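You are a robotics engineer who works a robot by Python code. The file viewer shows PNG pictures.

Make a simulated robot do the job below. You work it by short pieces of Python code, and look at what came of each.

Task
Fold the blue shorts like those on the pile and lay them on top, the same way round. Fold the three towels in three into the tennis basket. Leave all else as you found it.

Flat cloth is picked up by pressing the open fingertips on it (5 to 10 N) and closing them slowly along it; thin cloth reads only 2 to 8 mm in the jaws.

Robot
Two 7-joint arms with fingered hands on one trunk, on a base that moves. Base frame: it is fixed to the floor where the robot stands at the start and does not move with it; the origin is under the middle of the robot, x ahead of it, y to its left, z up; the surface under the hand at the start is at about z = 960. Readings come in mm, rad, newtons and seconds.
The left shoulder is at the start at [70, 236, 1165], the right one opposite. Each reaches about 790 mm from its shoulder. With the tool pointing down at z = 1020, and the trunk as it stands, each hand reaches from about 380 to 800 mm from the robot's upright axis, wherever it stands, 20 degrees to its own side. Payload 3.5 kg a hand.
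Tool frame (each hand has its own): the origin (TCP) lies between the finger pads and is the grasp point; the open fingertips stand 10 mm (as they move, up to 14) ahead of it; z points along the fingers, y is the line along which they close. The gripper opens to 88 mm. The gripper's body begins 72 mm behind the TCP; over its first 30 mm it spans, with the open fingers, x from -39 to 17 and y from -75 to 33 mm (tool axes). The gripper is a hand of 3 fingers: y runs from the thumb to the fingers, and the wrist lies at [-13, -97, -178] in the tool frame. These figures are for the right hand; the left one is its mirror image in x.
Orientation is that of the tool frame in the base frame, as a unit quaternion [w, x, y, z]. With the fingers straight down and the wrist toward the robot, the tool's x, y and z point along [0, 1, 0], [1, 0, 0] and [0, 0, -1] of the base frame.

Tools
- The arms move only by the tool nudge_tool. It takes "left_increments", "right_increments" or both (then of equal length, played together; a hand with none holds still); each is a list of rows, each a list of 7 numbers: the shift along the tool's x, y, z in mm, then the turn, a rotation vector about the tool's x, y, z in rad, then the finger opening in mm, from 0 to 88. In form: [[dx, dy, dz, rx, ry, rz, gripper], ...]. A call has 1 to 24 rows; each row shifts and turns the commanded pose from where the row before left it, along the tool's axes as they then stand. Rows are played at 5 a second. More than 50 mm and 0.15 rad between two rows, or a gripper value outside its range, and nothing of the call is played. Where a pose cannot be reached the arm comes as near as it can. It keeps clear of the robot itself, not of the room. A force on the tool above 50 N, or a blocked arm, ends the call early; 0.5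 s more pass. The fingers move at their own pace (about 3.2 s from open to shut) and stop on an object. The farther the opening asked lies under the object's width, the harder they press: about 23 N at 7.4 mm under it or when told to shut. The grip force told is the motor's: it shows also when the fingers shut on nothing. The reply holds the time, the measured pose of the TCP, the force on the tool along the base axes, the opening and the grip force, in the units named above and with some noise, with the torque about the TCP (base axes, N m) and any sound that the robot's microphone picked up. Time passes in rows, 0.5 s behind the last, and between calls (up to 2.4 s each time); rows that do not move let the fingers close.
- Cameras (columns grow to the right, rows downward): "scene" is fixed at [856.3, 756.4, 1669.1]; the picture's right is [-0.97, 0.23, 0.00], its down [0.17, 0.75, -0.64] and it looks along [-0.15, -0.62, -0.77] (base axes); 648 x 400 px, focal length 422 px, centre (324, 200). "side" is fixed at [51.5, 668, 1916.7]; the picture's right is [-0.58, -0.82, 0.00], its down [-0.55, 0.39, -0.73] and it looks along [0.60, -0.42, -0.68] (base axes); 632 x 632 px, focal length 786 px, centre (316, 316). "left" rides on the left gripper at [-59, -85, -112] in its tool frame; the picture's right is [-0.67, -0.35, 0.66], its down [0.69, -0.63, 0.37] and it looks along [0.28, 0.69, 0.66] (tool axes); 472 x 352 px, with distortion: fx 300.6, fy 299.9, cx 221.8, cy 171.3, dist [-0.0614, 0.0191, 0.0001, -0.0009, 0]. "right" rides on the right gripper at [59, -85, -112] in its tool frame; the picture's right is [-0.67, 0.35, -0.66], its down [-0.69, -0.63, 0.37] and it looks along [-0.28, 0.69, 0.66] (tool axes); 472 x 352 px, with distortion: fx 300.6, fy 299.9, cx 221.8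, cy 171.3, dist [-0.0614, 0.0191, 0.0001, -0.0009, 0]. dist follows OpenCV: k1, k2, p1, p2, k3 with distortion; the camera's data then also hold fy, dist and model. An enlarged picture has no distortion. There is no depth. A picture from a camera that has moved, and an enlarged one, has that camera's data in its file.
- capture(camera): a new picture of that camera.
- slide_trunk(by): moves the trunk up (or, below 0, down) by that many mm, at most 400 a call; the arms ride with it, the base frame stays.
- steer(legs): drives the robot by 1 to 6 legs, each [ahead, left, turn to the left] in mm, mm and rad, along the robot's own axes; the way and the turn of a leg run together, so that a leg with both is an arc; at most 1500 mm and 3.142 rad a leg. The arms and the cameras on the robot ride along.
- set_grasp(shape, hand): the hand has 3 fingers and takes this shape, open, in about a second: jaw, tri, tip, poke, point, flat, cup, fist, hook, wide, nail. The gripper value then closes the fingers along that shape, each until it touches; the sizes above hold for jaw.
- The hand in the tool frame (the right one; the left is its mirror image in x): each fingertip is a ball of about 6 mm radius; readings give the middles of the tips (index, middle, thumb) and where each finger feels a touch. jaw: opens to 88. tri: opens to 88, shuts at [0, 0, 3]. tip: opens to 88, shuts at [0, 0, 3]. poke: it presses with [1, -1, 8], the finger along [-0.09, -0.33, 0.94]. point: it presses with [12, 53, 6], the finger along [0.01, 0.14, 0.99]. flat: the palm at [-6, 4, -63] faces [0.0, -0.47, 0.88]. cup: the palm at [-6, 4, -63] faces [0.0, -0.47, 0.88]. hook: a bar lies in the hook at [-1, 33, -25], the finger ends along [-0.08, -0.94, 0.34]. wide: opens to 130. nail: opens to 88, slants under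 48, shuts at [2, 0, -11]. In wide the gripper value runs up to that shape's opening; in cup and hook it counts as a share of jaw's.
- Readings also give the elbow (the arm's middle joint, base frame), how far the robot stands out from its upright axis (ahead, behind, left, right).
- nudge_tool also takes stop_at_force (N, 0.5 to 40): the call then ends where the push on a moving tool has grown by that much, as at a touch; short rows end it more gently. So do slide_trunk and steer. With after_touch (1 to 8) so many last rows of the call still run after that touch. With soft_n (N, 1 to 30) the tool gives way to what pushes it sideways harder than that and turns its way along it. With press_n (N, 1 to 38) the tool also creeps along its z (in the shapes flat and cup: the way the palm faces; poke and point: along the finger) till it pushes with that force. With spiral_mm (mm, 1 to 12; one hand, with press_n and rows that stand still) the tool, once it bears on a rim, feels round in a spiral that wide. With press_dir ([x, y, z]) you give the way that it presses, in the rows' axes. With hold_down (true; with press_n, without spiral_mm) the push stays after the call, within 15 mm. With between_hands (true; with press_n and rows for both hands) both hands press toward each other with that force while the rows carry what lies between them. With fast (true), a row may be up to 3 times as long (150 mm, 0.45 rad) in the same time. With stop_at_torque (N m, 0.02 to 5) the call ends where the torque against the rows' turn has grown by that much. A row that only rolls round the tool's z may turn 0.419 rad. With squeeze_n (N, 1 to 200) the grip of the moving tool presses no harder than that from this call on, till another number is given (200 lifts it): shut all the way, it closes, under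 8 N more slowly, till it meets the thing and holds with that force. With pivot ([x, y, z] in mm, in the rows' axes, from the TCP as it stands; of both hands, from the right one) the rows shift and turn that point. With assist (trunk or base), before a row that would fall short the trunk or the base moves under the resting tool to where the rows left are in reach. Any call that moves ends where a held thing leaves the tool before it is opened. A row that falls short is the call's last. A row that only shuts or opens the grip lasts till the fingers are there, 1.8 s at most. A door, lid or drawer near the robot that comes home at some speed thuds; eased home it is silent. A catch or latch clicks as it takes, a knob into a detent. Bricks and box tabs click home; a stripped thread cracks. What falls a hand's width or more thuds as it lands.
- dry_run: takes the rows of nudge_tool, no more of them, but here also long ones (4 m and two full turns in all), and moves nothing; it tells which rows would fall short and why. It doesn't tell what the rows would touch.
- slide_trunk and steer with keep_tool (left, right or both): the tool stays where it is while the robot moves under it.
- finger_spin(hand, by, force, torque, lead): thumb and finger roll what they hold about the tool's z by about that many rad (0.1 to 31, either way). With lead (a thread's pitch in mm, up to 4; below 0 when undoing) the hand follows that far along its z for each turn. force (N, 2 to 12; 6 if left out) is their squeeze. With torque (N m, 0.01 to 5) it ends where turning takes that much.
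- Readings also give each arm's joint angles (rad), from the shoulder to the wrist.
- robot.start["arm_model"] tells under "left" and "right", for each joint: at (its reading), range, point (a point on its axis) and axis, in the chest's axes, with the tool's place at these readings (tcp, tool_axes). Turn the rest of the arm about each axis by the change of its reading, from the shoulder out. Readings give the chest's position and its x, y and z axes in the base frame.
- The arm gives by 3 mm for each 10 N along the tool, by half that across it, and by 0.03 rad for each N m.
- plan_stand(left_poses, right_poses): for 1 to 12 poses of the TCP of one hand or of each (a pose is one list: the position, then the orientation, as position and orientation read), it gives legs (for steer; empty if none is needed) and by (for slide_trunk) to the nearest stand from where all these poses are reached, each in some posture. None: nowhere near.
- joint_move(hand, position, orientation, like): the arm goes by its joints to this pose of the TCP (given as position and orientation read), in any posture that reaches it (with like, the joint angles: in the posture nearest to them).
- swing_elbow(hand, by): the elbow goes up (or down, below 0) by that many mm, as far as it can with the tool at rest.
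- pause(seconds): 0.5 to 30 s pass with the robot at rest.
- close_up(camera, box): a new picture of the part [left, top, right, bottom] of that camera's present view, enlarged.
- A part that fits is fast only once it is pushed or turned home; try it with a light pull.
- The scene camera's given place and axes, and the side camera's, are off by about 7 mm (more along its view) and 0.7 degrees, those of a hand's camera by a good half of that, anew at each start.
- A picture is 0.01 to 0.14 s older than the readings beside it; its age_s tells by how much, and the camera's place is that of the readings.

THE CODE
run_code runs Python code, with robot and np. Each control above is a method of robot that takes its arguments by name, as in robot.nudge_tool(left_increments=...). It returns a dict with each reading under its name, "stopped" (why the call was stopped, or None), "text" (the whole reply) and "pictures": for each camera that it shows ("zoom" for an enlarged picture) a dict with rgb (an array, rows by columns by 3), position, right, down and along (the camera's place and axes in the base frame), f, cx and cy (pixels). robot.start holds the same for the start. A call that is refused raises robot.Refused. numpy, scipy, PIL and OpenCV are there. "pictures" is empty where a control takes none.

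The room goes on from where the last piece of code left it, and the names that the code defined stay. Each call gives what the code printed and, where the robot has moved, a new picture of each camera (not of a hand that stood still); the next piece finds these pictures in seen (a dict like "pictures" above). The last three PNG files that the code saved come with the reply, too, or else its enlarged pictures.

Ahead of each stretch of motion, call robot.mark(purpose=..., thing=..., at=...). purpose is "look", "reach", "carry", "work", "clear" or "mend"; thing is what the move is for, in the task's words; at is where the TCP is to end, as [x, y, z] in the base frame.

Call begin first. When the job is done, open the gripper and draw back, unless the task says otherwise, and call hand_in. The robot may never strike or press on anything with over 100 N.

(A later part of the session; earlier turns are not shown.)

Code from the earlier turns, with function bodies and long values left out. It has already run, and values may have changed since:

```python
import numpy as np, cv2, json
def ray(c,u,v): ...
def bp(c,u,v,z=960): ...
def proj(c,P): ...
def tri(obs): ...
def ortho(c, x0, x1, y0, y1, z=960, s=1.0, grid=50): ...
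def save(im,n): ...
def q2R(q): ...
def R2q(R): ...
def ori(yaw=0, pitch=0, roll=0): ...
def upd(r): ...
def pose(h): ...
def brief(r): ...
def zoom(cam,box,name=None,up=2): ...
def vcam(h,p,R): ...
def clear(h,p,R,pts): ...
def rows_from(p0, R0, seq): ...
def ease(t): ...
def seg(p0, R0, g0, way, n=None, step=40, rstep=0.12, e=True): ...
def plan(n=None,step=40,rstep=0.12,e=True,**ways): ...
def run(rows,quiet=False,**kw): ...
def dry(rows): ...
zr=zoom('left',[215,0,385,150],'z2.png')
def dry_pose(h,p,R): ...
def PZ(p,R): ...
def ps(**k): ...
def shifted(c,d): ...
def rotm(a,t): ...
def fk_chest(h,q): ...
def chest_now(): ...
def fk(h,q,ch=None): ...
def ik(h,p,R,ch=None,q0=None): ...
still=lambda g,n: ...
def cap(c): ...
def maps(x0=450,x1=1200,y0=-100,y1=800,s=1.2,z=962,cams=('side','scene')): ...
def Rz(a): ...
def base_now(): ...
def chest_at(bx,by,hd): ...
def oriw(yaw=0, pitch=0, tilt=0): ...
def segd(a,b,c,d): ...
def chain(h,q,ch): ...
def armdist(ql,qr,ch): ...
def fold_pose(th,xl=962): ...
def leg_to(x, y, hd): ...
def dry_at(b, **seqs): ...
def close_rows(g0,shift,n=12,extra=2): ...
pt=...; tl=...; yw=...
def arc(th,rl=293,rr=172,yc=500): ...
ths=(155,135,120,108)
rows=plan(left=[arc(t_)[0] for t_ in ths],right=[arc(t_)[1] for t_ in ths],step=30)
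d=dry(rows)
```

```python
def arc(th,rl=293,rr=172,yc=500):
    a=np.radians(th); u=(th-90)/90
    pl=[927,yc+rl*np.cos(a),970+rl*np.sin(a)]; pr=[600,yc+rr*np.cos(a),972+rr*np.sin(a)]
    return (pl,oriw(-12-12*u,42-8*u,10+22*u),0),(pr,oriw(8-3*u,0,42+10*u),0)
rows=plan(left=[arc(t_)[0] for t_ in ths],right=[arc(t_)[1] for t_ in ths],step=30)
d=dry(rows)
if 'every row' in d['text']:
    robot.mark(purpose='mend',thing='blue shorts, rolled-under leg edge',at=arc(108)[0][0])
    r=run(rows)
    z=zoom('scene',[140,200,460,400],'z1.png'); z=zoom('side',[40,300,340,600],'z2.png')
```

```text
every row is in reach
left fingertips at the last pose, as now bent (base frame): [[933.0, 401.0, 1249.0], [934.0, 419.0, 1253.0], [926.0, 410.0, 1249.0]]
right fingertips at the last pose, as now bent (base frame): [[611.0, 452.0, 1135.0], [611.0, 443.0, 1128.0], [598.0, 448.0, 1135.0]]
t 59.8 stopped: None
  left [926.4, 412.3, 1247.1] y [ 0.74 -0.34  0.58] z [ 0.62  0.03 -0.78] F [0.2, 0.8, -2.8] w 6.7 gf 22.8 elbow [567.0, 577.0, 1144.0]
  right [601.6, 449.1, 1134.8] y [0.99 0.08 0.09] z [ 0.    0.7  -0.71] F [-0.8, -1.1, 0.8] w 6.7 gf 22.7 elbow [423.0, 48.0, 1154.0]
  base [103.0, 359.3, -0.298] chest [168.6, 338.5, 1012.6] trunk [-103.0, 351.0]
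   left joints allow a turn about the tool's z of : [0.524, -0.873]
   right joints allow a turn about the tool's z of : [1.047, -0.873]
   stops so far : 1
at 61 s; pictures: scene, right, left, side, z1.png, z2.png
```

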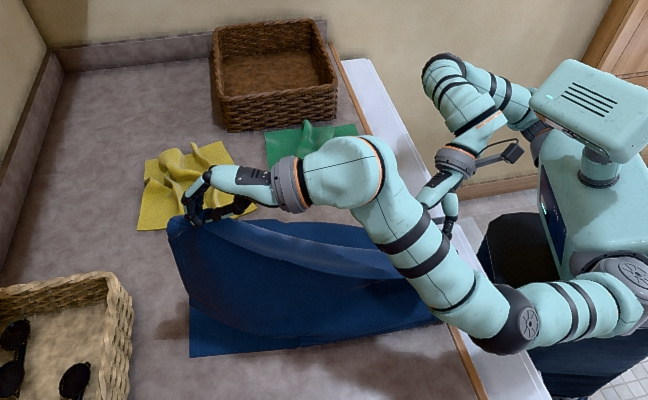

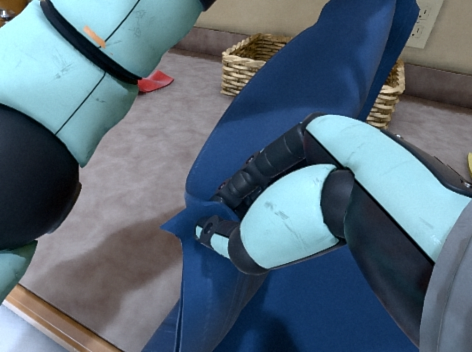

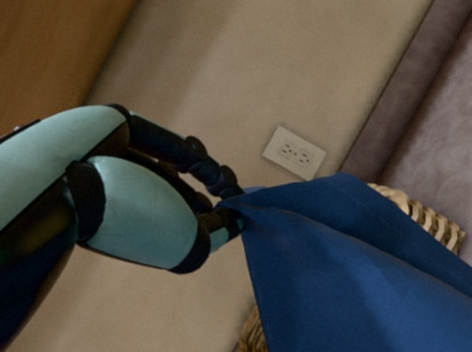

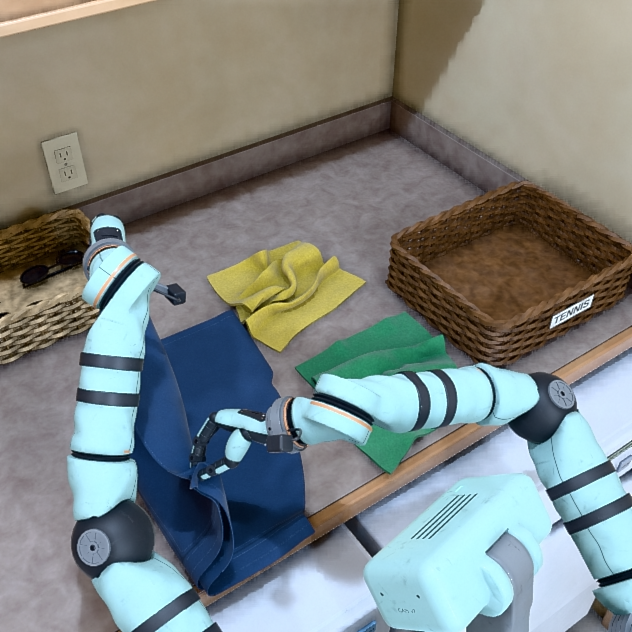

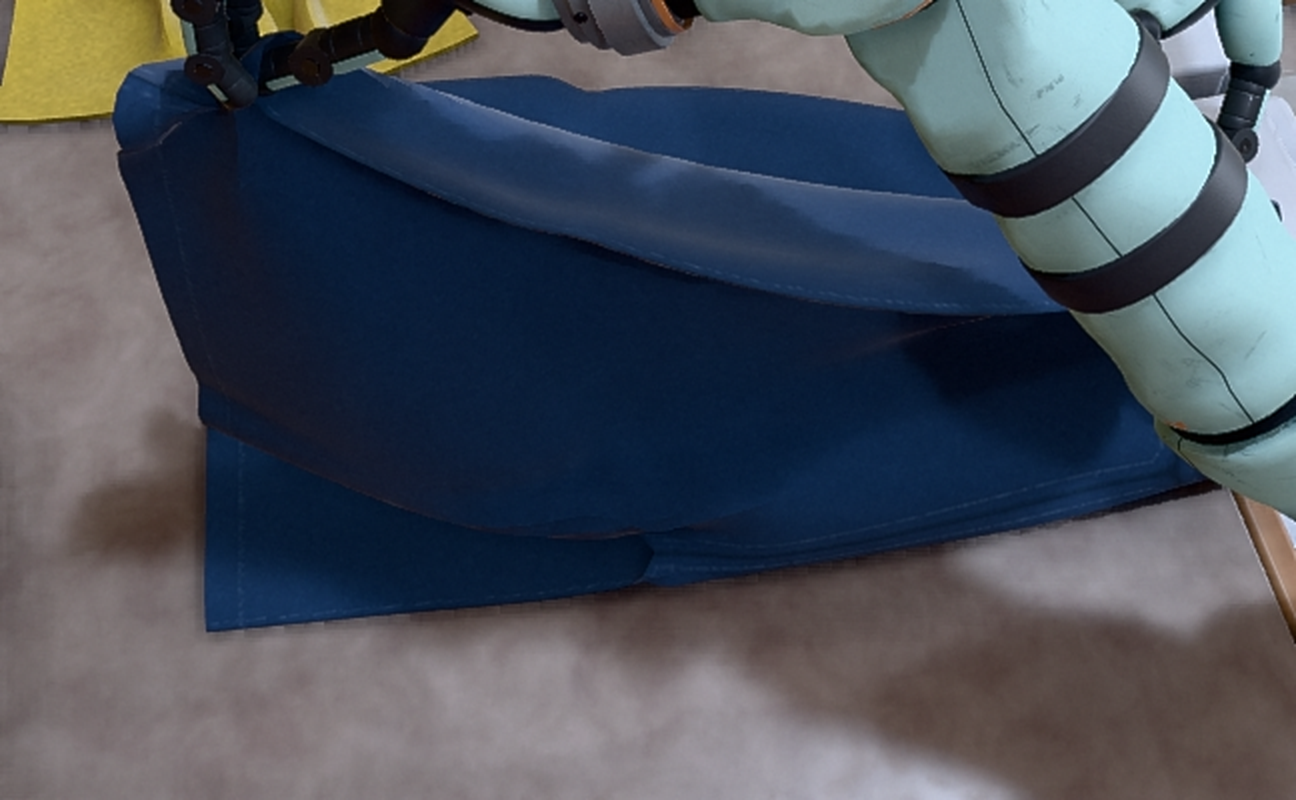

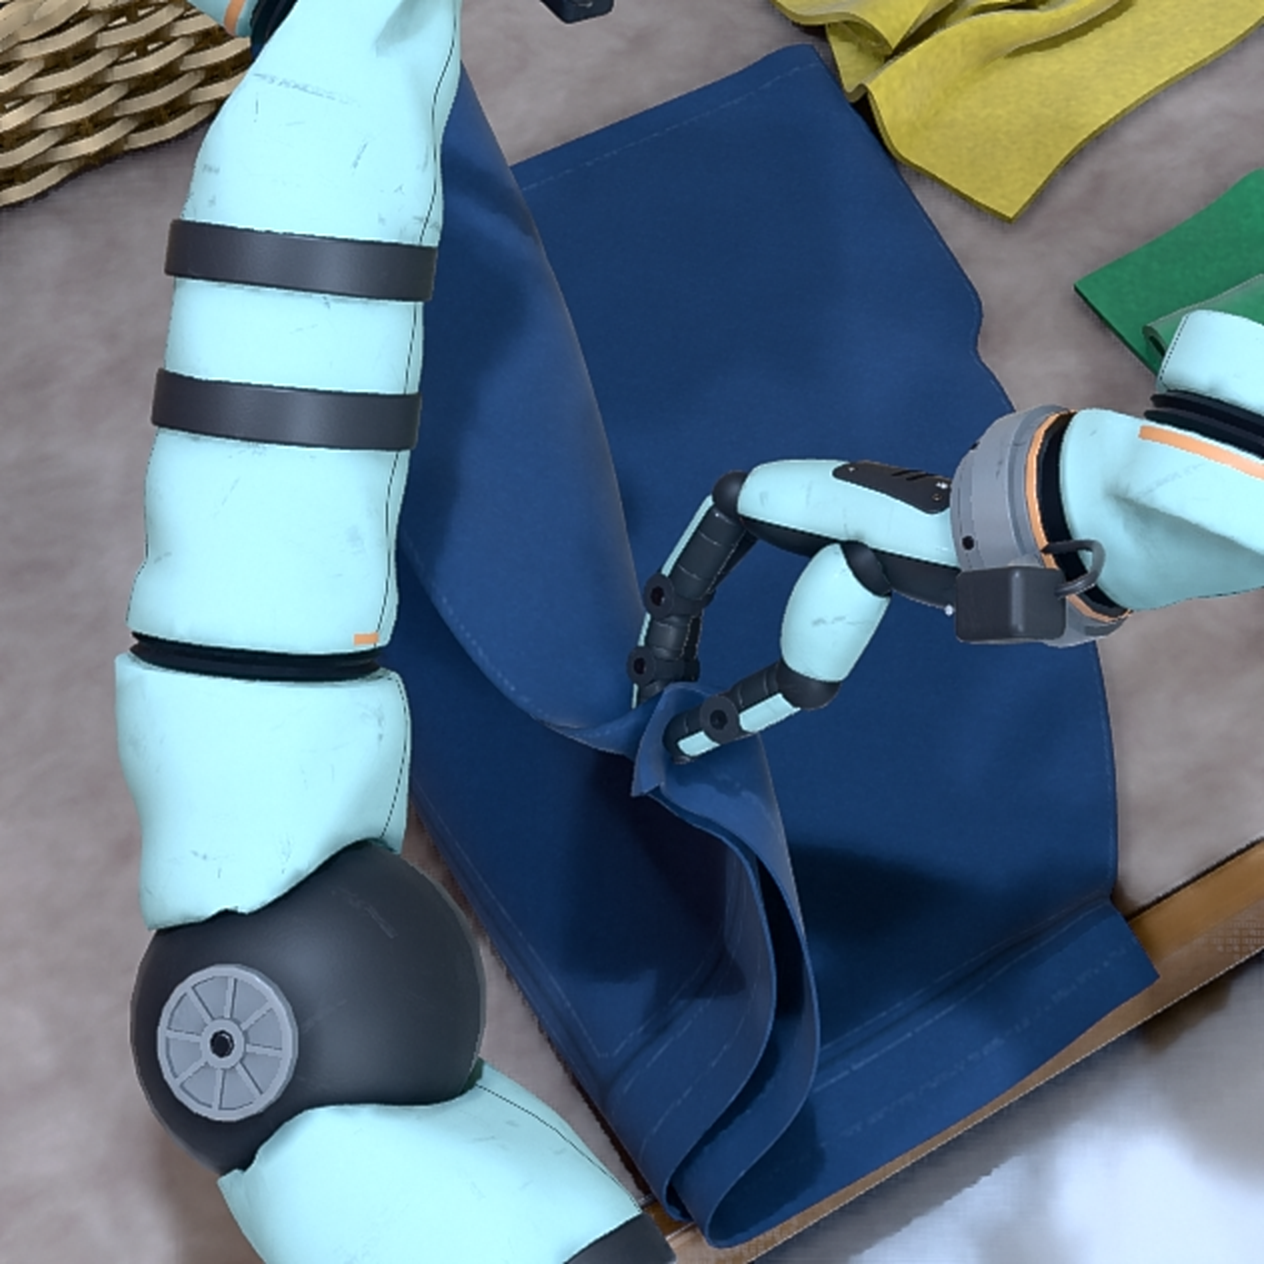

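```python
def bright(z,name,g=0.5,up=2):
    a=(255*(z['rgb']/255.)**g).astype(np.uint8); a=cv2.resize(a,None,fx=up,fy=up,interpolation=cv2.INTER_CUBIC)
    lab=cv2.cvtColor(a,cv2.COLOR_RGB2LAB); lab[...,0]=cv2.createCLAHE(2.5,(4,4)).apply(lab[...,0]); save(cv2.cvtColor(lab,cv2.COLOR_LAB2RGB),name)
z=zoom('scene',[160,270,330,375]); bright(z,'z1.png')
print([bp(z,u,v,zz).round() for (u,v) in [(114,132)] for zz in (965,1000,1030)])
```

```text
[array([1013.,  367.,  965.]), array([1005.,  386., 1000.]), array([ 999.,  403., 1030.])]
at 62 s; pictures: z1.png
```

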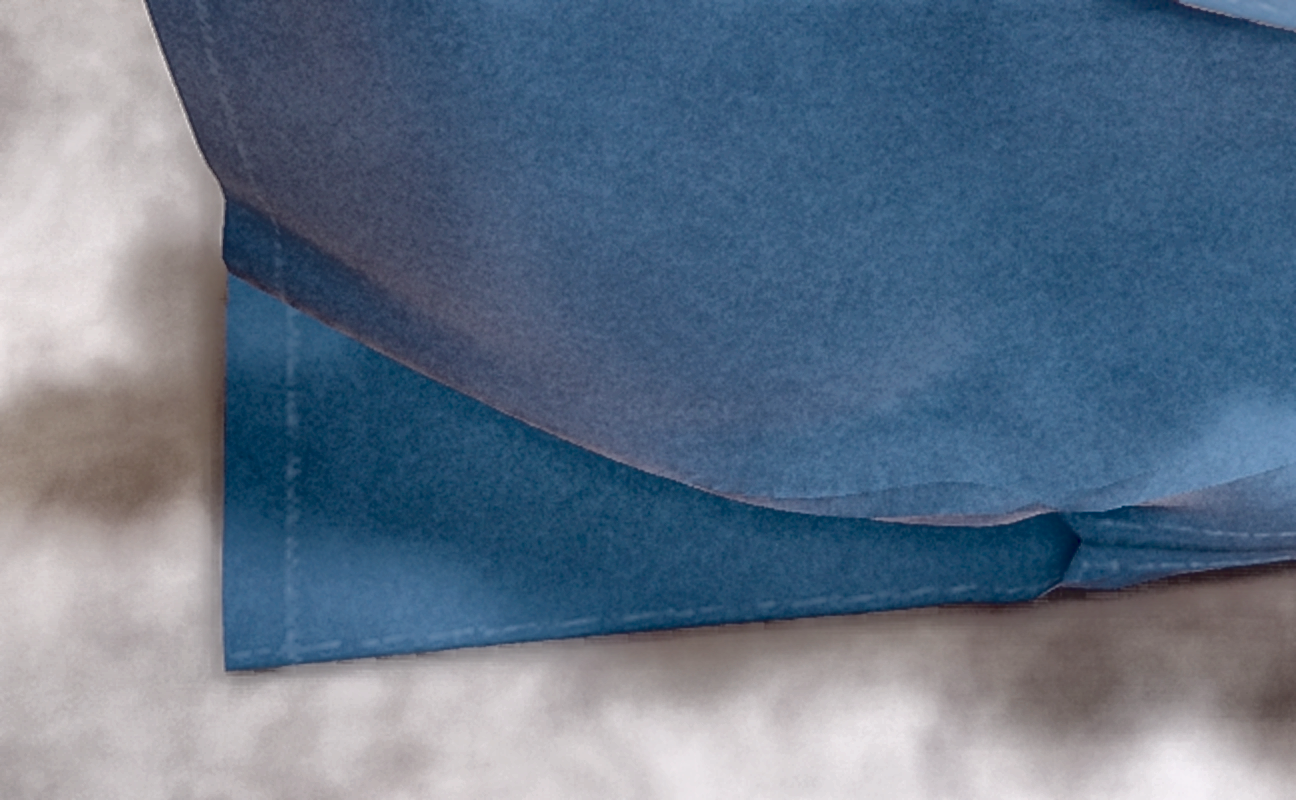

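```python
def L_(y,z,u): return ([927,y,z],oriw(-12-12*u,42-8*u,10+22*u),0)
def R_(y,z,u): return ([600,y,z],oriw(8-3*u,0,42+10*u),0)
rows=plan(left=[L_(480,1252,0),L_(500,1238,0),L_(480,1222,0),L_(410,1212,.2),L_(345,1186,.35)],right=[R_(470,1138,0),R_(478,1132,0),R_(470,1128,0),R_(440,1122,.2),R_(410,1105,.35)],step=18)
d=dry(rows)
if 'every row' in d['text']:
    robot.mark(purpose='work',thing='blue shorts, fold left half onto right half',at=[927,232,995])
    r=run(rows)
    z=zoom('scene',[160,240,370,375]); bright(z,'z1.png')
```

```text
every row is in reach
left fingertips at the last pose, as now bent (base frame): [[933.0, 333.0, 1186.0], [935.0, 351.0, 1192.0], [927.0, 343.0, 1187.0]]
right fingertips at the last pose, as now bent (base frame): [[610.0, 413.0, 1106.0], [609.0, 404.0, 1098.0], [597.0, 409.0, 1106.0]]
t 66.4 stopped: None
  left [927.2, 345.1, 1186.5] y [ 0.75 -0.39  0.54] z [ 0.61  0.06 -0.79] F [1.6, 1.6, -2.0] w 6.7 gf 23.0 elbow [578.0, 554.0, 1121.0]
  right [599.8, 408.5, 1105.7] y [0.99 0.09 0.09] z [-0.    0.71 -0.71] F [-0.8, 0.4, -0.6] w 6.7 gf 22.7 elbow [421.0, 4.0, 1129.0]
  base [103.0, 359.4, -0.298] chest [168.3, 338.5, 1013.2] trunk [-103.0, 351.0]
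   left joints allow a turn about the tool's z of : [0.698, -0.873]
   right joints allow a turn about the tool's z of : [1.571, -0.873]
   stops so far : 1
at 67 s; pictures: scene, right, left, side, z1.png
```

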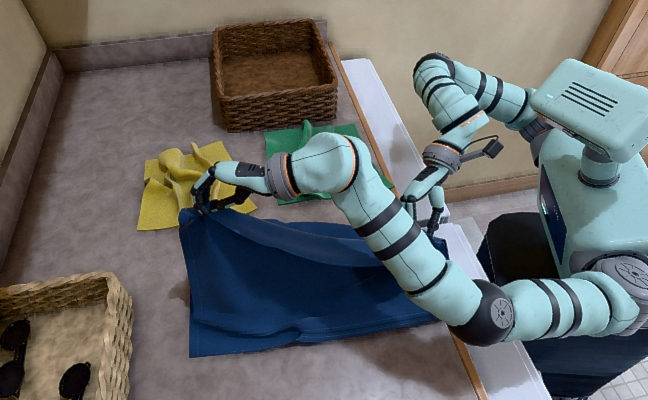

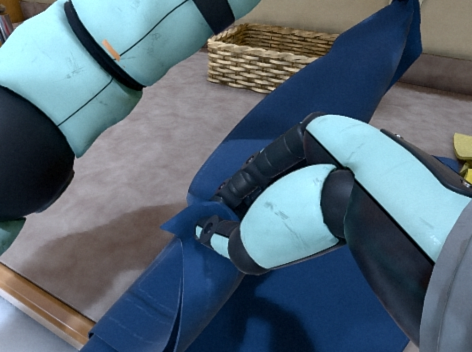

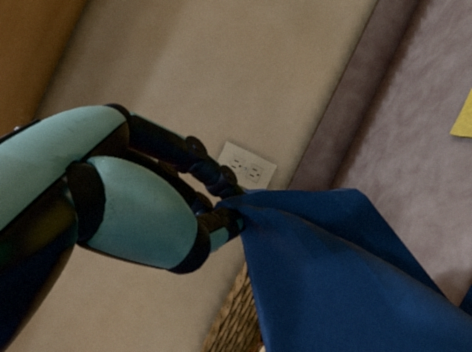

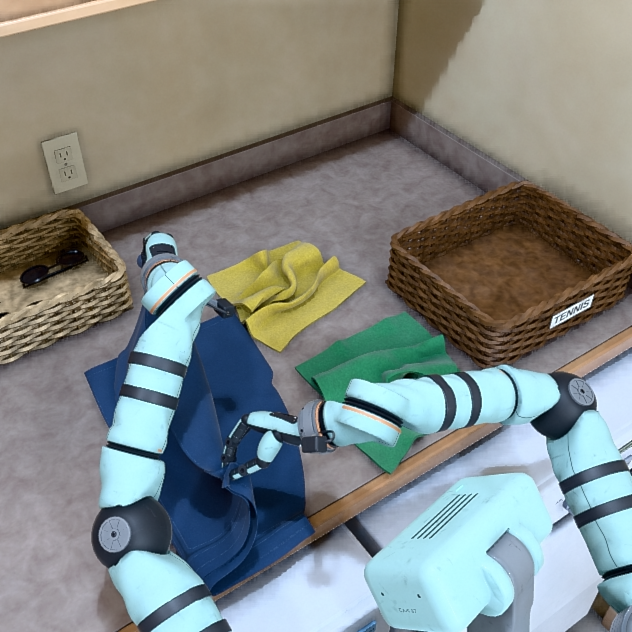

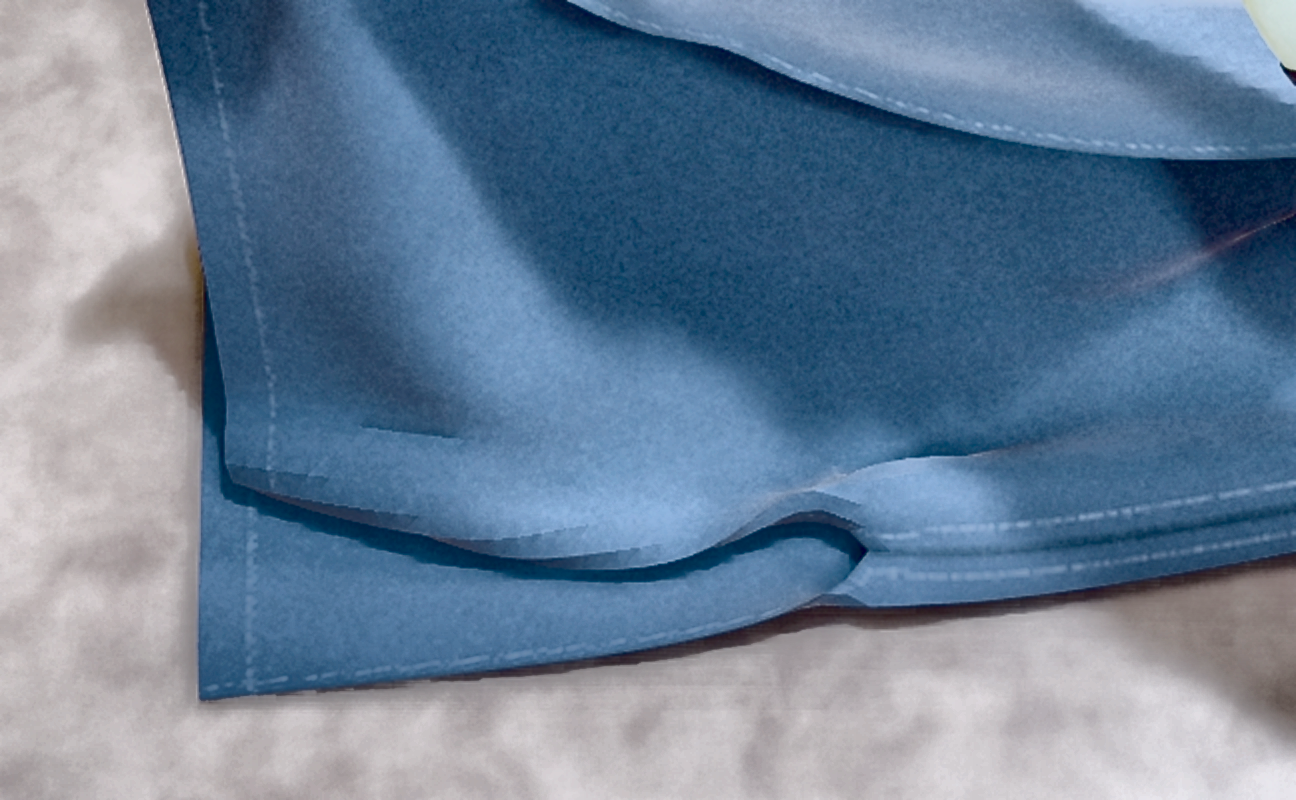

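```python
rows=plan(left=[L_(285,1140,.55),L_(245,1075,.8),L_(228,994,1)],right=[R_(378,1075,.55),R_(354,1035,.8),R_(344,992,1)],step=22)
d=dry(rows)
if 'every row' in d['text']:
    r=run(rows)
    robot.mark(purpose='clear',thing='blue shorts',at=[915,190,1060])
    r=run({h+'_increments':still(36,1) for h in('left','right')})
    z=zoom('scene',[160,180,480,380]); bright(z,'z1.png',0.7)
```

```text
every row is in reach
left fingertips at the last pose, as now bent (base frame): [[932.0, 217.0, 989.0], [936.0, 232.0, 999.0], [927.0, 226.0, 994.0]]
right fingertips at the last pose, as now bent (base frame): [[610.0, 348.0, 992.0], [609.0, 341.0, 984.0], [597.0, 345.0, 992.0]]
t 70.7 stopped: None
  left [927.5, 228.7, 993.7] y [ 0.76 -0.59  0.29] z [ 0.51  0.25 -0.82] F [0.8, 2.6, -1.4] w 6.0 gf 23.1 elbow [584.0, 466.0, 1054.0]
  right [600.5, 344.2, 992.0] y [1.   0.05 0.07] z [ 0.    0.79 -0.61] F [-1.9, 0.9, 2.4] w 6.7 gf 23.1 elbow [404.0, -72.0, 1028.0]
  base [103.0, 359.4, -0.298] chest [167.9, 337.6, 1013.6] trunk [-103.0, 351.0]
   left joints allow a turn about the tool's z of : [0.524, -0.524]
   right joints allow a turn about the tool's z of : [1.92, -0.524]
   stops so far : 1
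t 72.0 stopped: None
  left [927.5, 228.7, 993.5] y [ 0.76 -0.59  0.29] z [ 0.51  0.25 -0.82] F [0.4, 2.4, -1.0] w 36.1 gf 0.1 elbow [584.0, 466.0, 1054.0]
  right [600.5, 344.3, 992.0] y [1.   0.05 0.07] z [ 0.    0.79 -0.61] F [-2.2, 1.3, 2.3] w 36.6 gf 0.0 elbow [404.0, -72.0, 1028.0]
  base [103.0, 359.4, -0.298] chest [167.9, 337.7, 1013.6] trunk [-103.0, 351.0]
   left_mean force : [0.41, 2.48, -1.02]
   right_mean force : [-2.05, 1.13, 2.36]
   left joints allow a turn about the tool's z of : [0.524, -0.524]
   right joints allow a turn about the tool's z of : [1.92, -0.524]
   stops so far : 1
at 72 s; pictures: scene, right, left, side, z1.png
```

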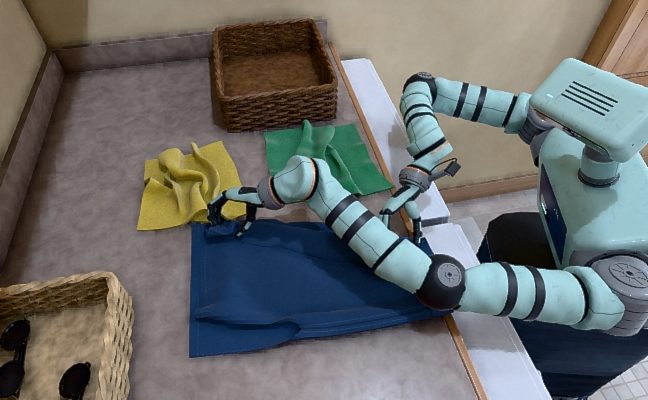

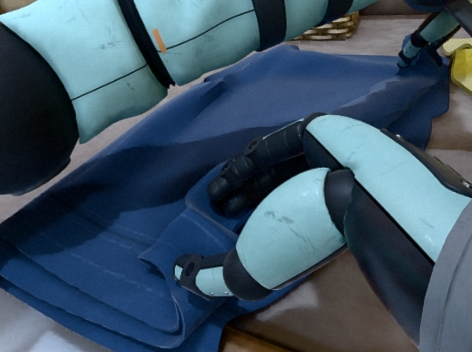

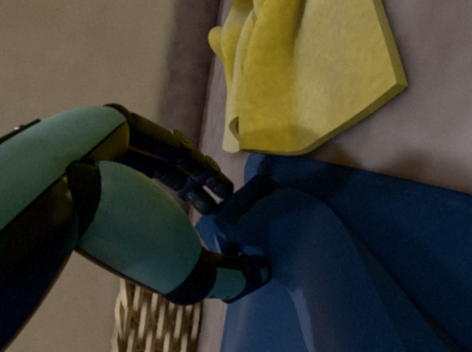

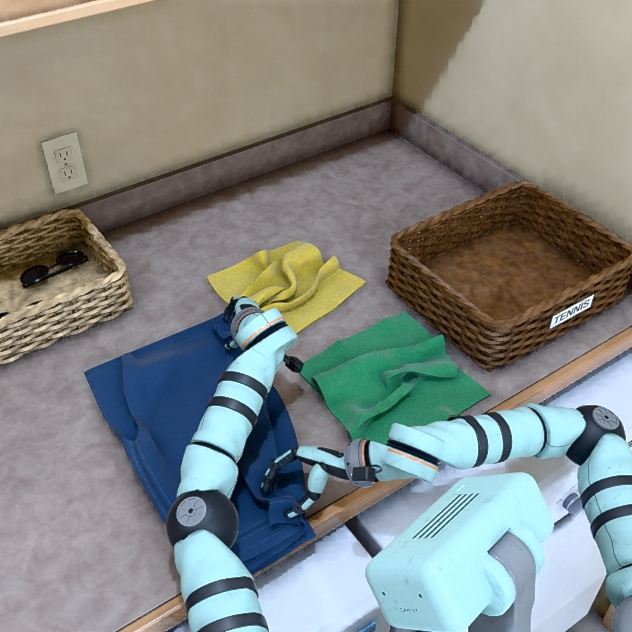

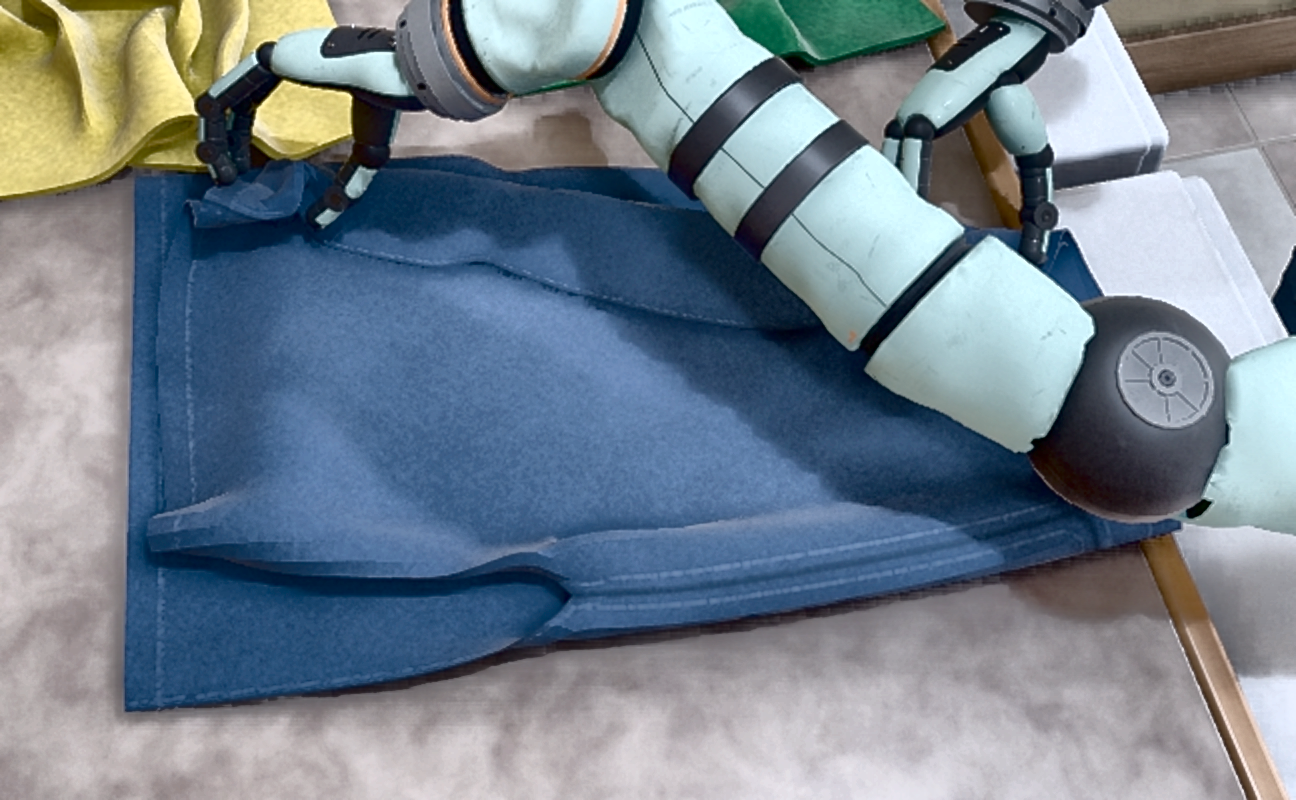

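```python
pl,Rl=pose('left');pr,Rr=pose('right')
rows=plan(left=[(pl+[-2,-4,-8],Rl,36),(pl+[-8,-45,-6],Rl,36),(pl+[-25,-60,30],Rl,36),(pl+[-70,-45,85],oriw(-20,28,20),36)],
          right=[(pr+[0,-4,-9],Rr,36),(pr+[0,-50,-10],Rr,36),(pr+[0,-75,20],Rr,40),(pr+[-10,-85,70],oriw(5,0,30),46)],step=16)
d=dry(rows)
if 'every row' in d['text']:
    r=run(rows)
    z=zoom('scene',[160,180,480,380]); bright(z,'z1.png',0.7)
    z=zoom('side',[60,290,380,610]); bright(z,'z2.png',0.8)
```

```text
every row is in reach
left fingertips at the last pose, as now bent (base frame): [[877.0, 169.0, 1082.0], [882.0, 182.0, 1087.0], [838.0, 195.0, 1067.0]]
right fingertips at the last pose, as now bent (base frame): [[614.0, 268.0, 1062.0], [615.0, 256.0, 1055.0], [566.0, 259.0, 1059.0]]
t 75.1 stopped: None
  left [857.0, 184.1, 1078.9] y [ 0.83 -0.44  0.34] z [ 0.44  0.15 -0.88] F [0.5, 1.1, 0.3] w 36.6 gf 0.0 elbow [569.0, 444.0, 1095.0]
  right [589.7, 259.2, 1062.2] y [1.   0.07 0.04] z [-0.    0.5  -0.87] F [-1.0, -0.2, -0.1] w 44.4 gf 0.1 elbow [361.0, -92.0, 1134.0]
  base [103.0, 359.3, -0.298] chest [167.8, 337.4, 1012.9] trunk [-103.0, 351.0]
   left joints allow a turn about the tool's z of : [0.698, -0.524]
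   right joints allow a turn about the tool's z of : [1.571, -0.524]
   stops so far : 1
at 75 s; pictures: scene, right, left, side, z1.png, z2.png
```

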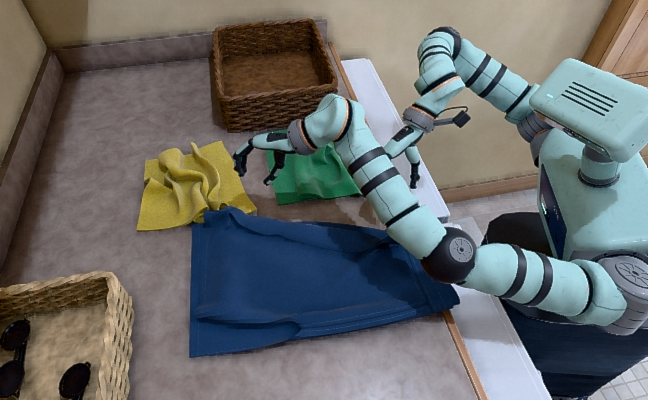

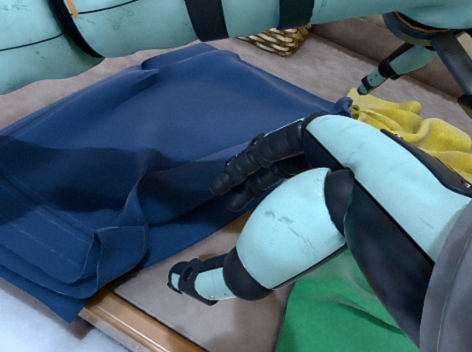

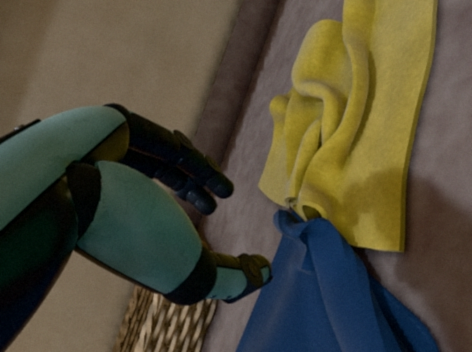

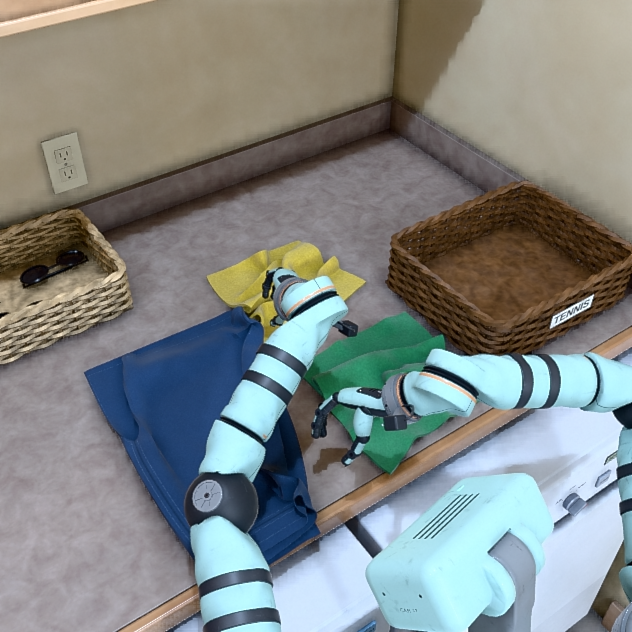

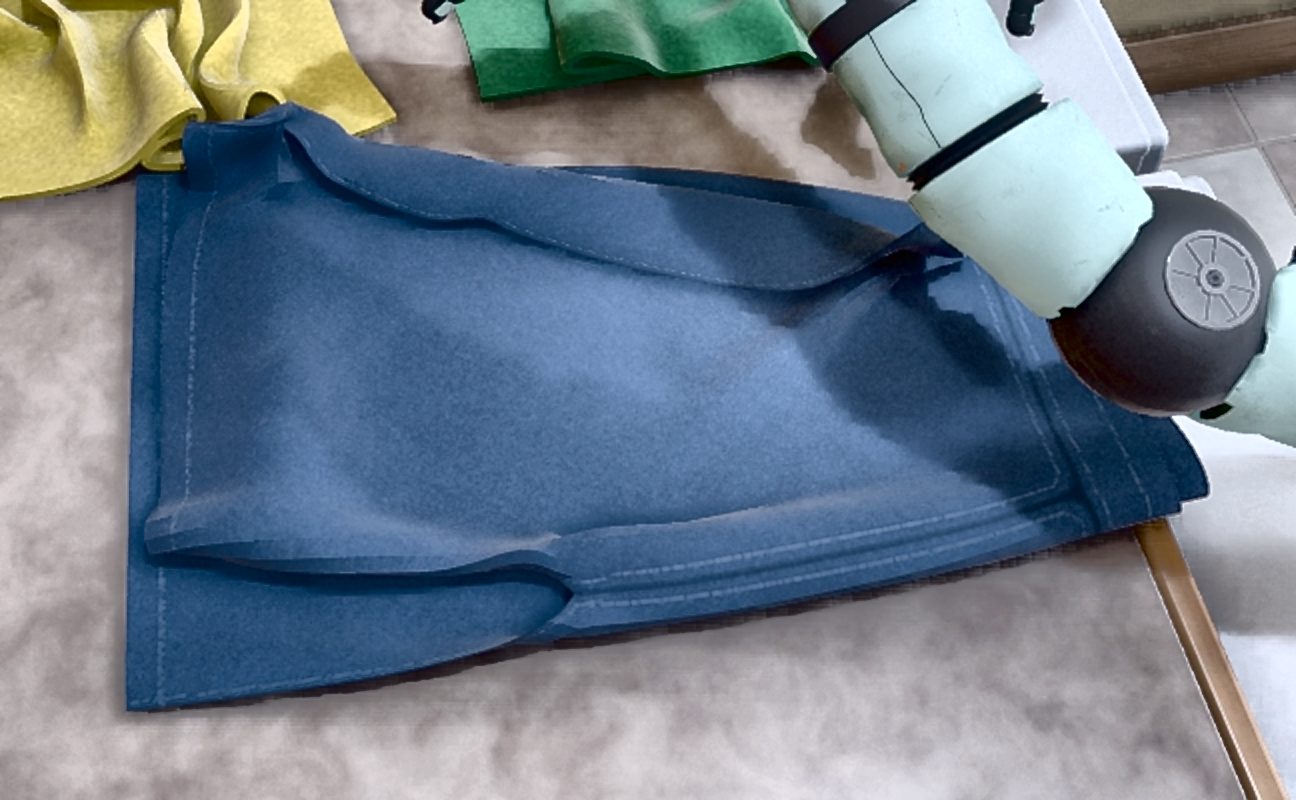

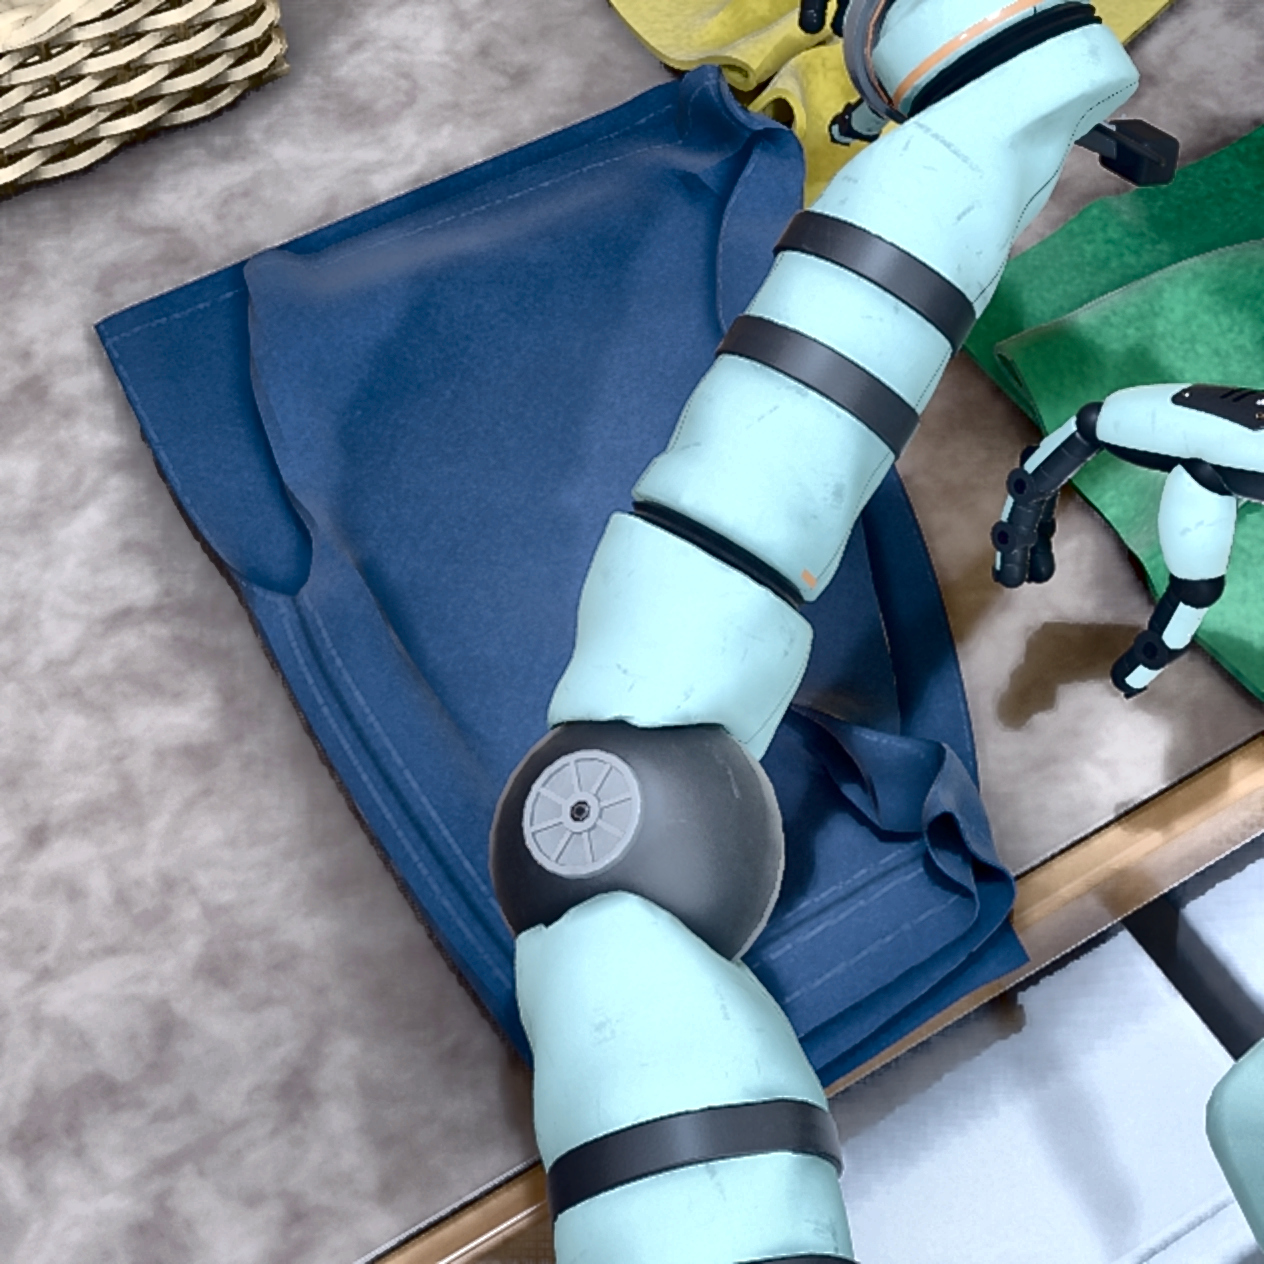

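```python
zs=zoom('scene',[160,180,480,380]); zd=zoom('side',[60,290,380,610])
def enh(a,g=0.7):
    a=(255*(a/255.)**g).astype(np.uint8); lab=cv2.cvtColor(a,cv2.COLOR_RGB2LAB); lab[...,0]=cv2.createCLAHE(2.5,(4,4)).apply(lab[...,0]); return cv2.cvtColor(lab,cv2.COLOR_LAB2RGB)
def omap(z,*a,**k):
    z=dict(z); z['rgb']=enh(z['rgb']); return ortho(z,*a,**k)
save(np.hstack([omap(zs,500,1050,150,550,z=972,s=1.7),omap(zd,500,1050,150,550,z=972,s=1.7)]),'o1.png')
zr=zoom('right',[40,130,280,330]); bright(zr,'z1.png',0.7)
```

```text
Traceback (most recent call last):
  File "code39", line 7, in <module>
    save(np.hstack([omap(zs,500,1050,150,550,z=972,s=1.7),omap(zd,500,1050,150,550,z=972,s=1.7)]),'o1.png')
                    ~~~~^^^^^^^^^^^^^^^^^^^^^^^^^^^^^^^^^
TypeError: omap() got multiple values for argument 'z'
at 75 s; pictures: 149_zoom.png, 150_zoom.png
```

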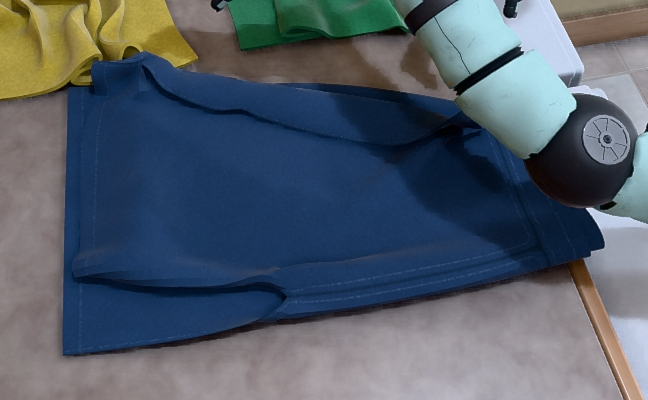

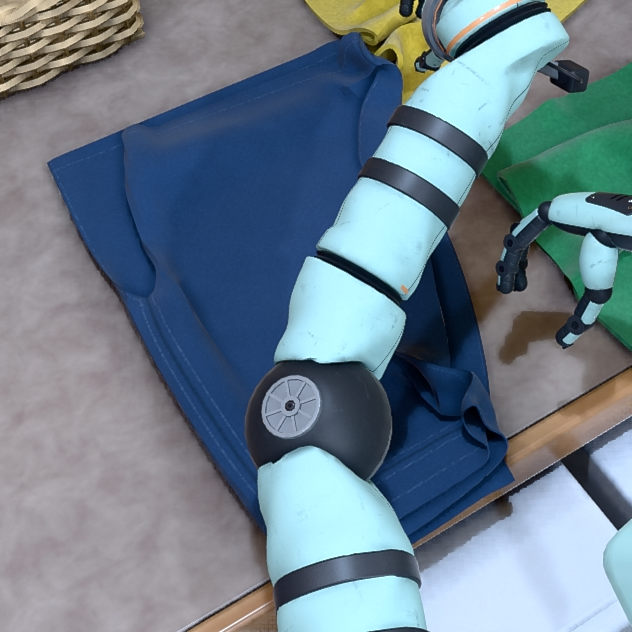

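```python
def omap(c,*a,**k):
    c=dict(c); c['rgb']=enh(c['rgb']); return ortho(c,*a,**k)
save(np.hstack([omap(zs,500,1050,150,550,z=972,s=1.7),omap(zd,500,1050,150,550,z=972,s=1.7)]),'o1.png')
zr=zoom('right',[40,130,280,330]); bright(zr,'z1.png',0.7)
```

```text
at 75 s; pictures: o1.png, z1.png
```

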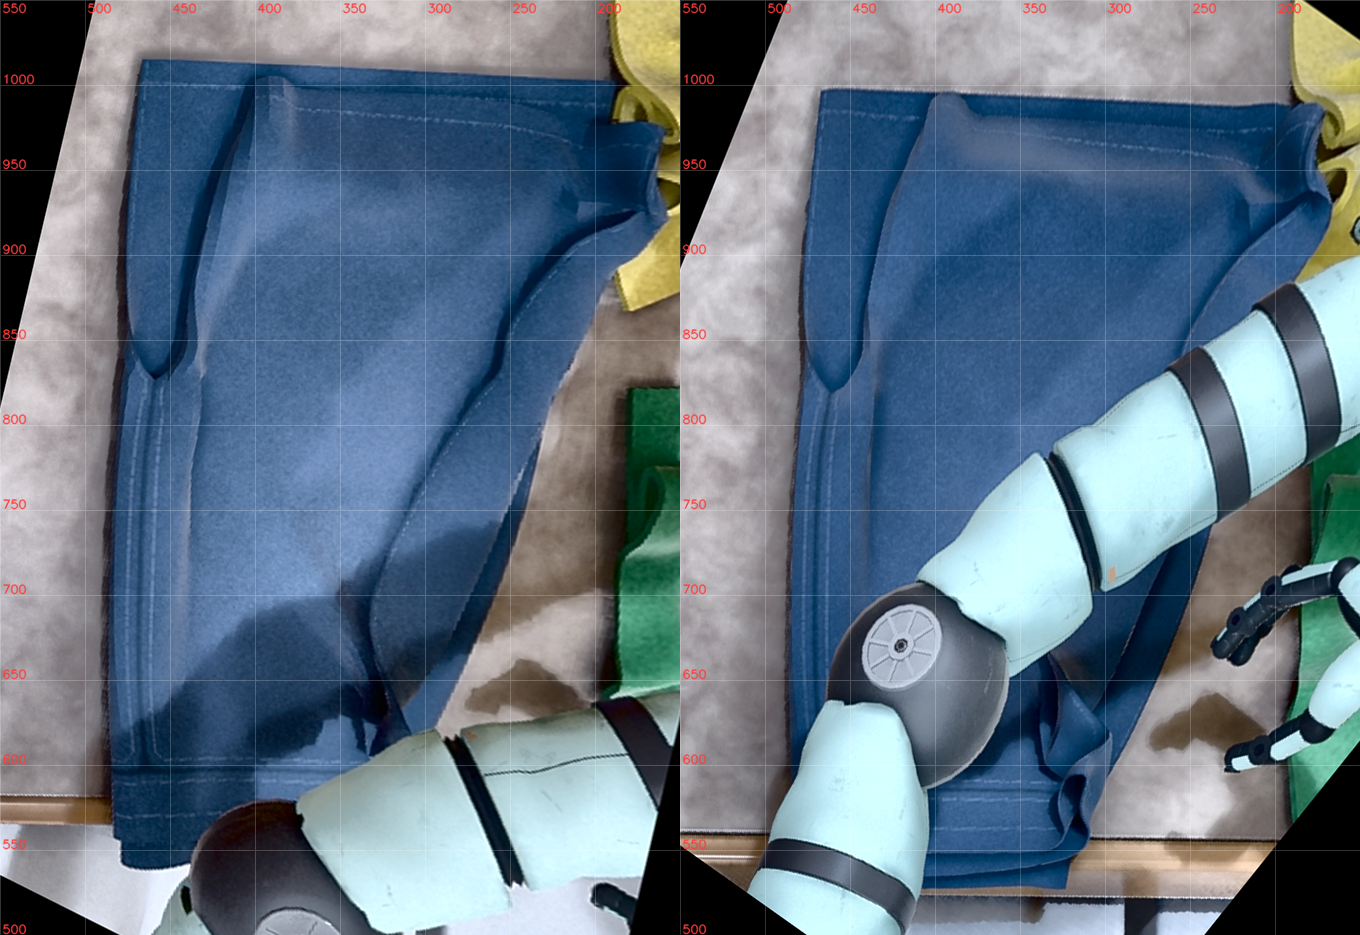

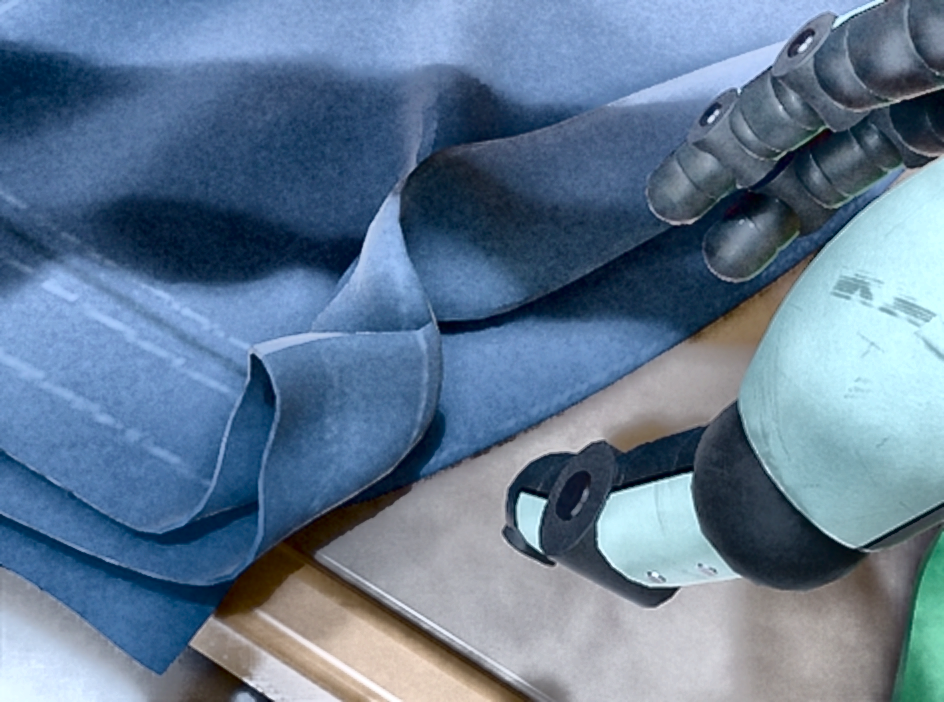

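```python
Rs=oriw(-8,0,15)
rows=plan(left=[([830,380,1085],ori(-55,12),60),([800,500,1060],ori(-80,0),70)],right=[([660,275,1050],oriw(0,0,22),70),([748,345,1005],Rs,88)],step=32)
d=dry(rows)
print(dry_at((*base_now()[0][:2],base_now()[1]),left=[([800,500,1060],ori(-80,0))]*3,right=[([748,345,1005],Rs),([748,345,979],Rs),([725,200,977],Rs)]))
if 'every row' in d['text']:
    robot.mark(purpose='mend',thing='blue shorts, turned-back side seam',at=[725,200,977])
    r=run(rows)
    z=zoom('scene',[160,180,480,380]); bright(z,'z1.png',0.7)
```

```text
every row is in reach
left fingertips at the last pose, as now bent (base frame): [[800.0, 476.0, 1056.0], [814.0, 478.0, 1056.0], [796.0, 525.0, 1056.0]]
right fingertips at the last pose, as now bent (base frame): [[777.0, 348.0, 1001.0], [775.0, 334.0, 997.0], [720.0, 350.0, 1002.0]]
every row is in reach
t 78.8 stopped: None
  left [800.4, 500.2, 1059.0] y [ 0.17 -0.99  0.  ] z [ 0. -0. -1.] F [0.0, -0.2, -0.8] w 70.2 gf 0.1 elbow [566.0, 661.0, 1071.0]
  right [749.0, 346.2, 1004.7] y [ 0.99 -0.13 -0.03] z [ 0.    0.26 -0.97] F [-0.3, -1.2, 0.1] w 81.2 gf 0.0 elbow [436.0, 109.0, 1134.0]
  base [103.0, 359.4, -0.298] chest [168.6, 339.3, 1012.9] trunk [-103.0, 351.0]
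   left joints allow a turn about the tool's z of : [0.349, -2.967]
   right joints allow a turn about the tool's z of : [0.175, -0.524]
   stops so far : 1
at 79 s; pictures: scene, right, left, side, z1.png
```

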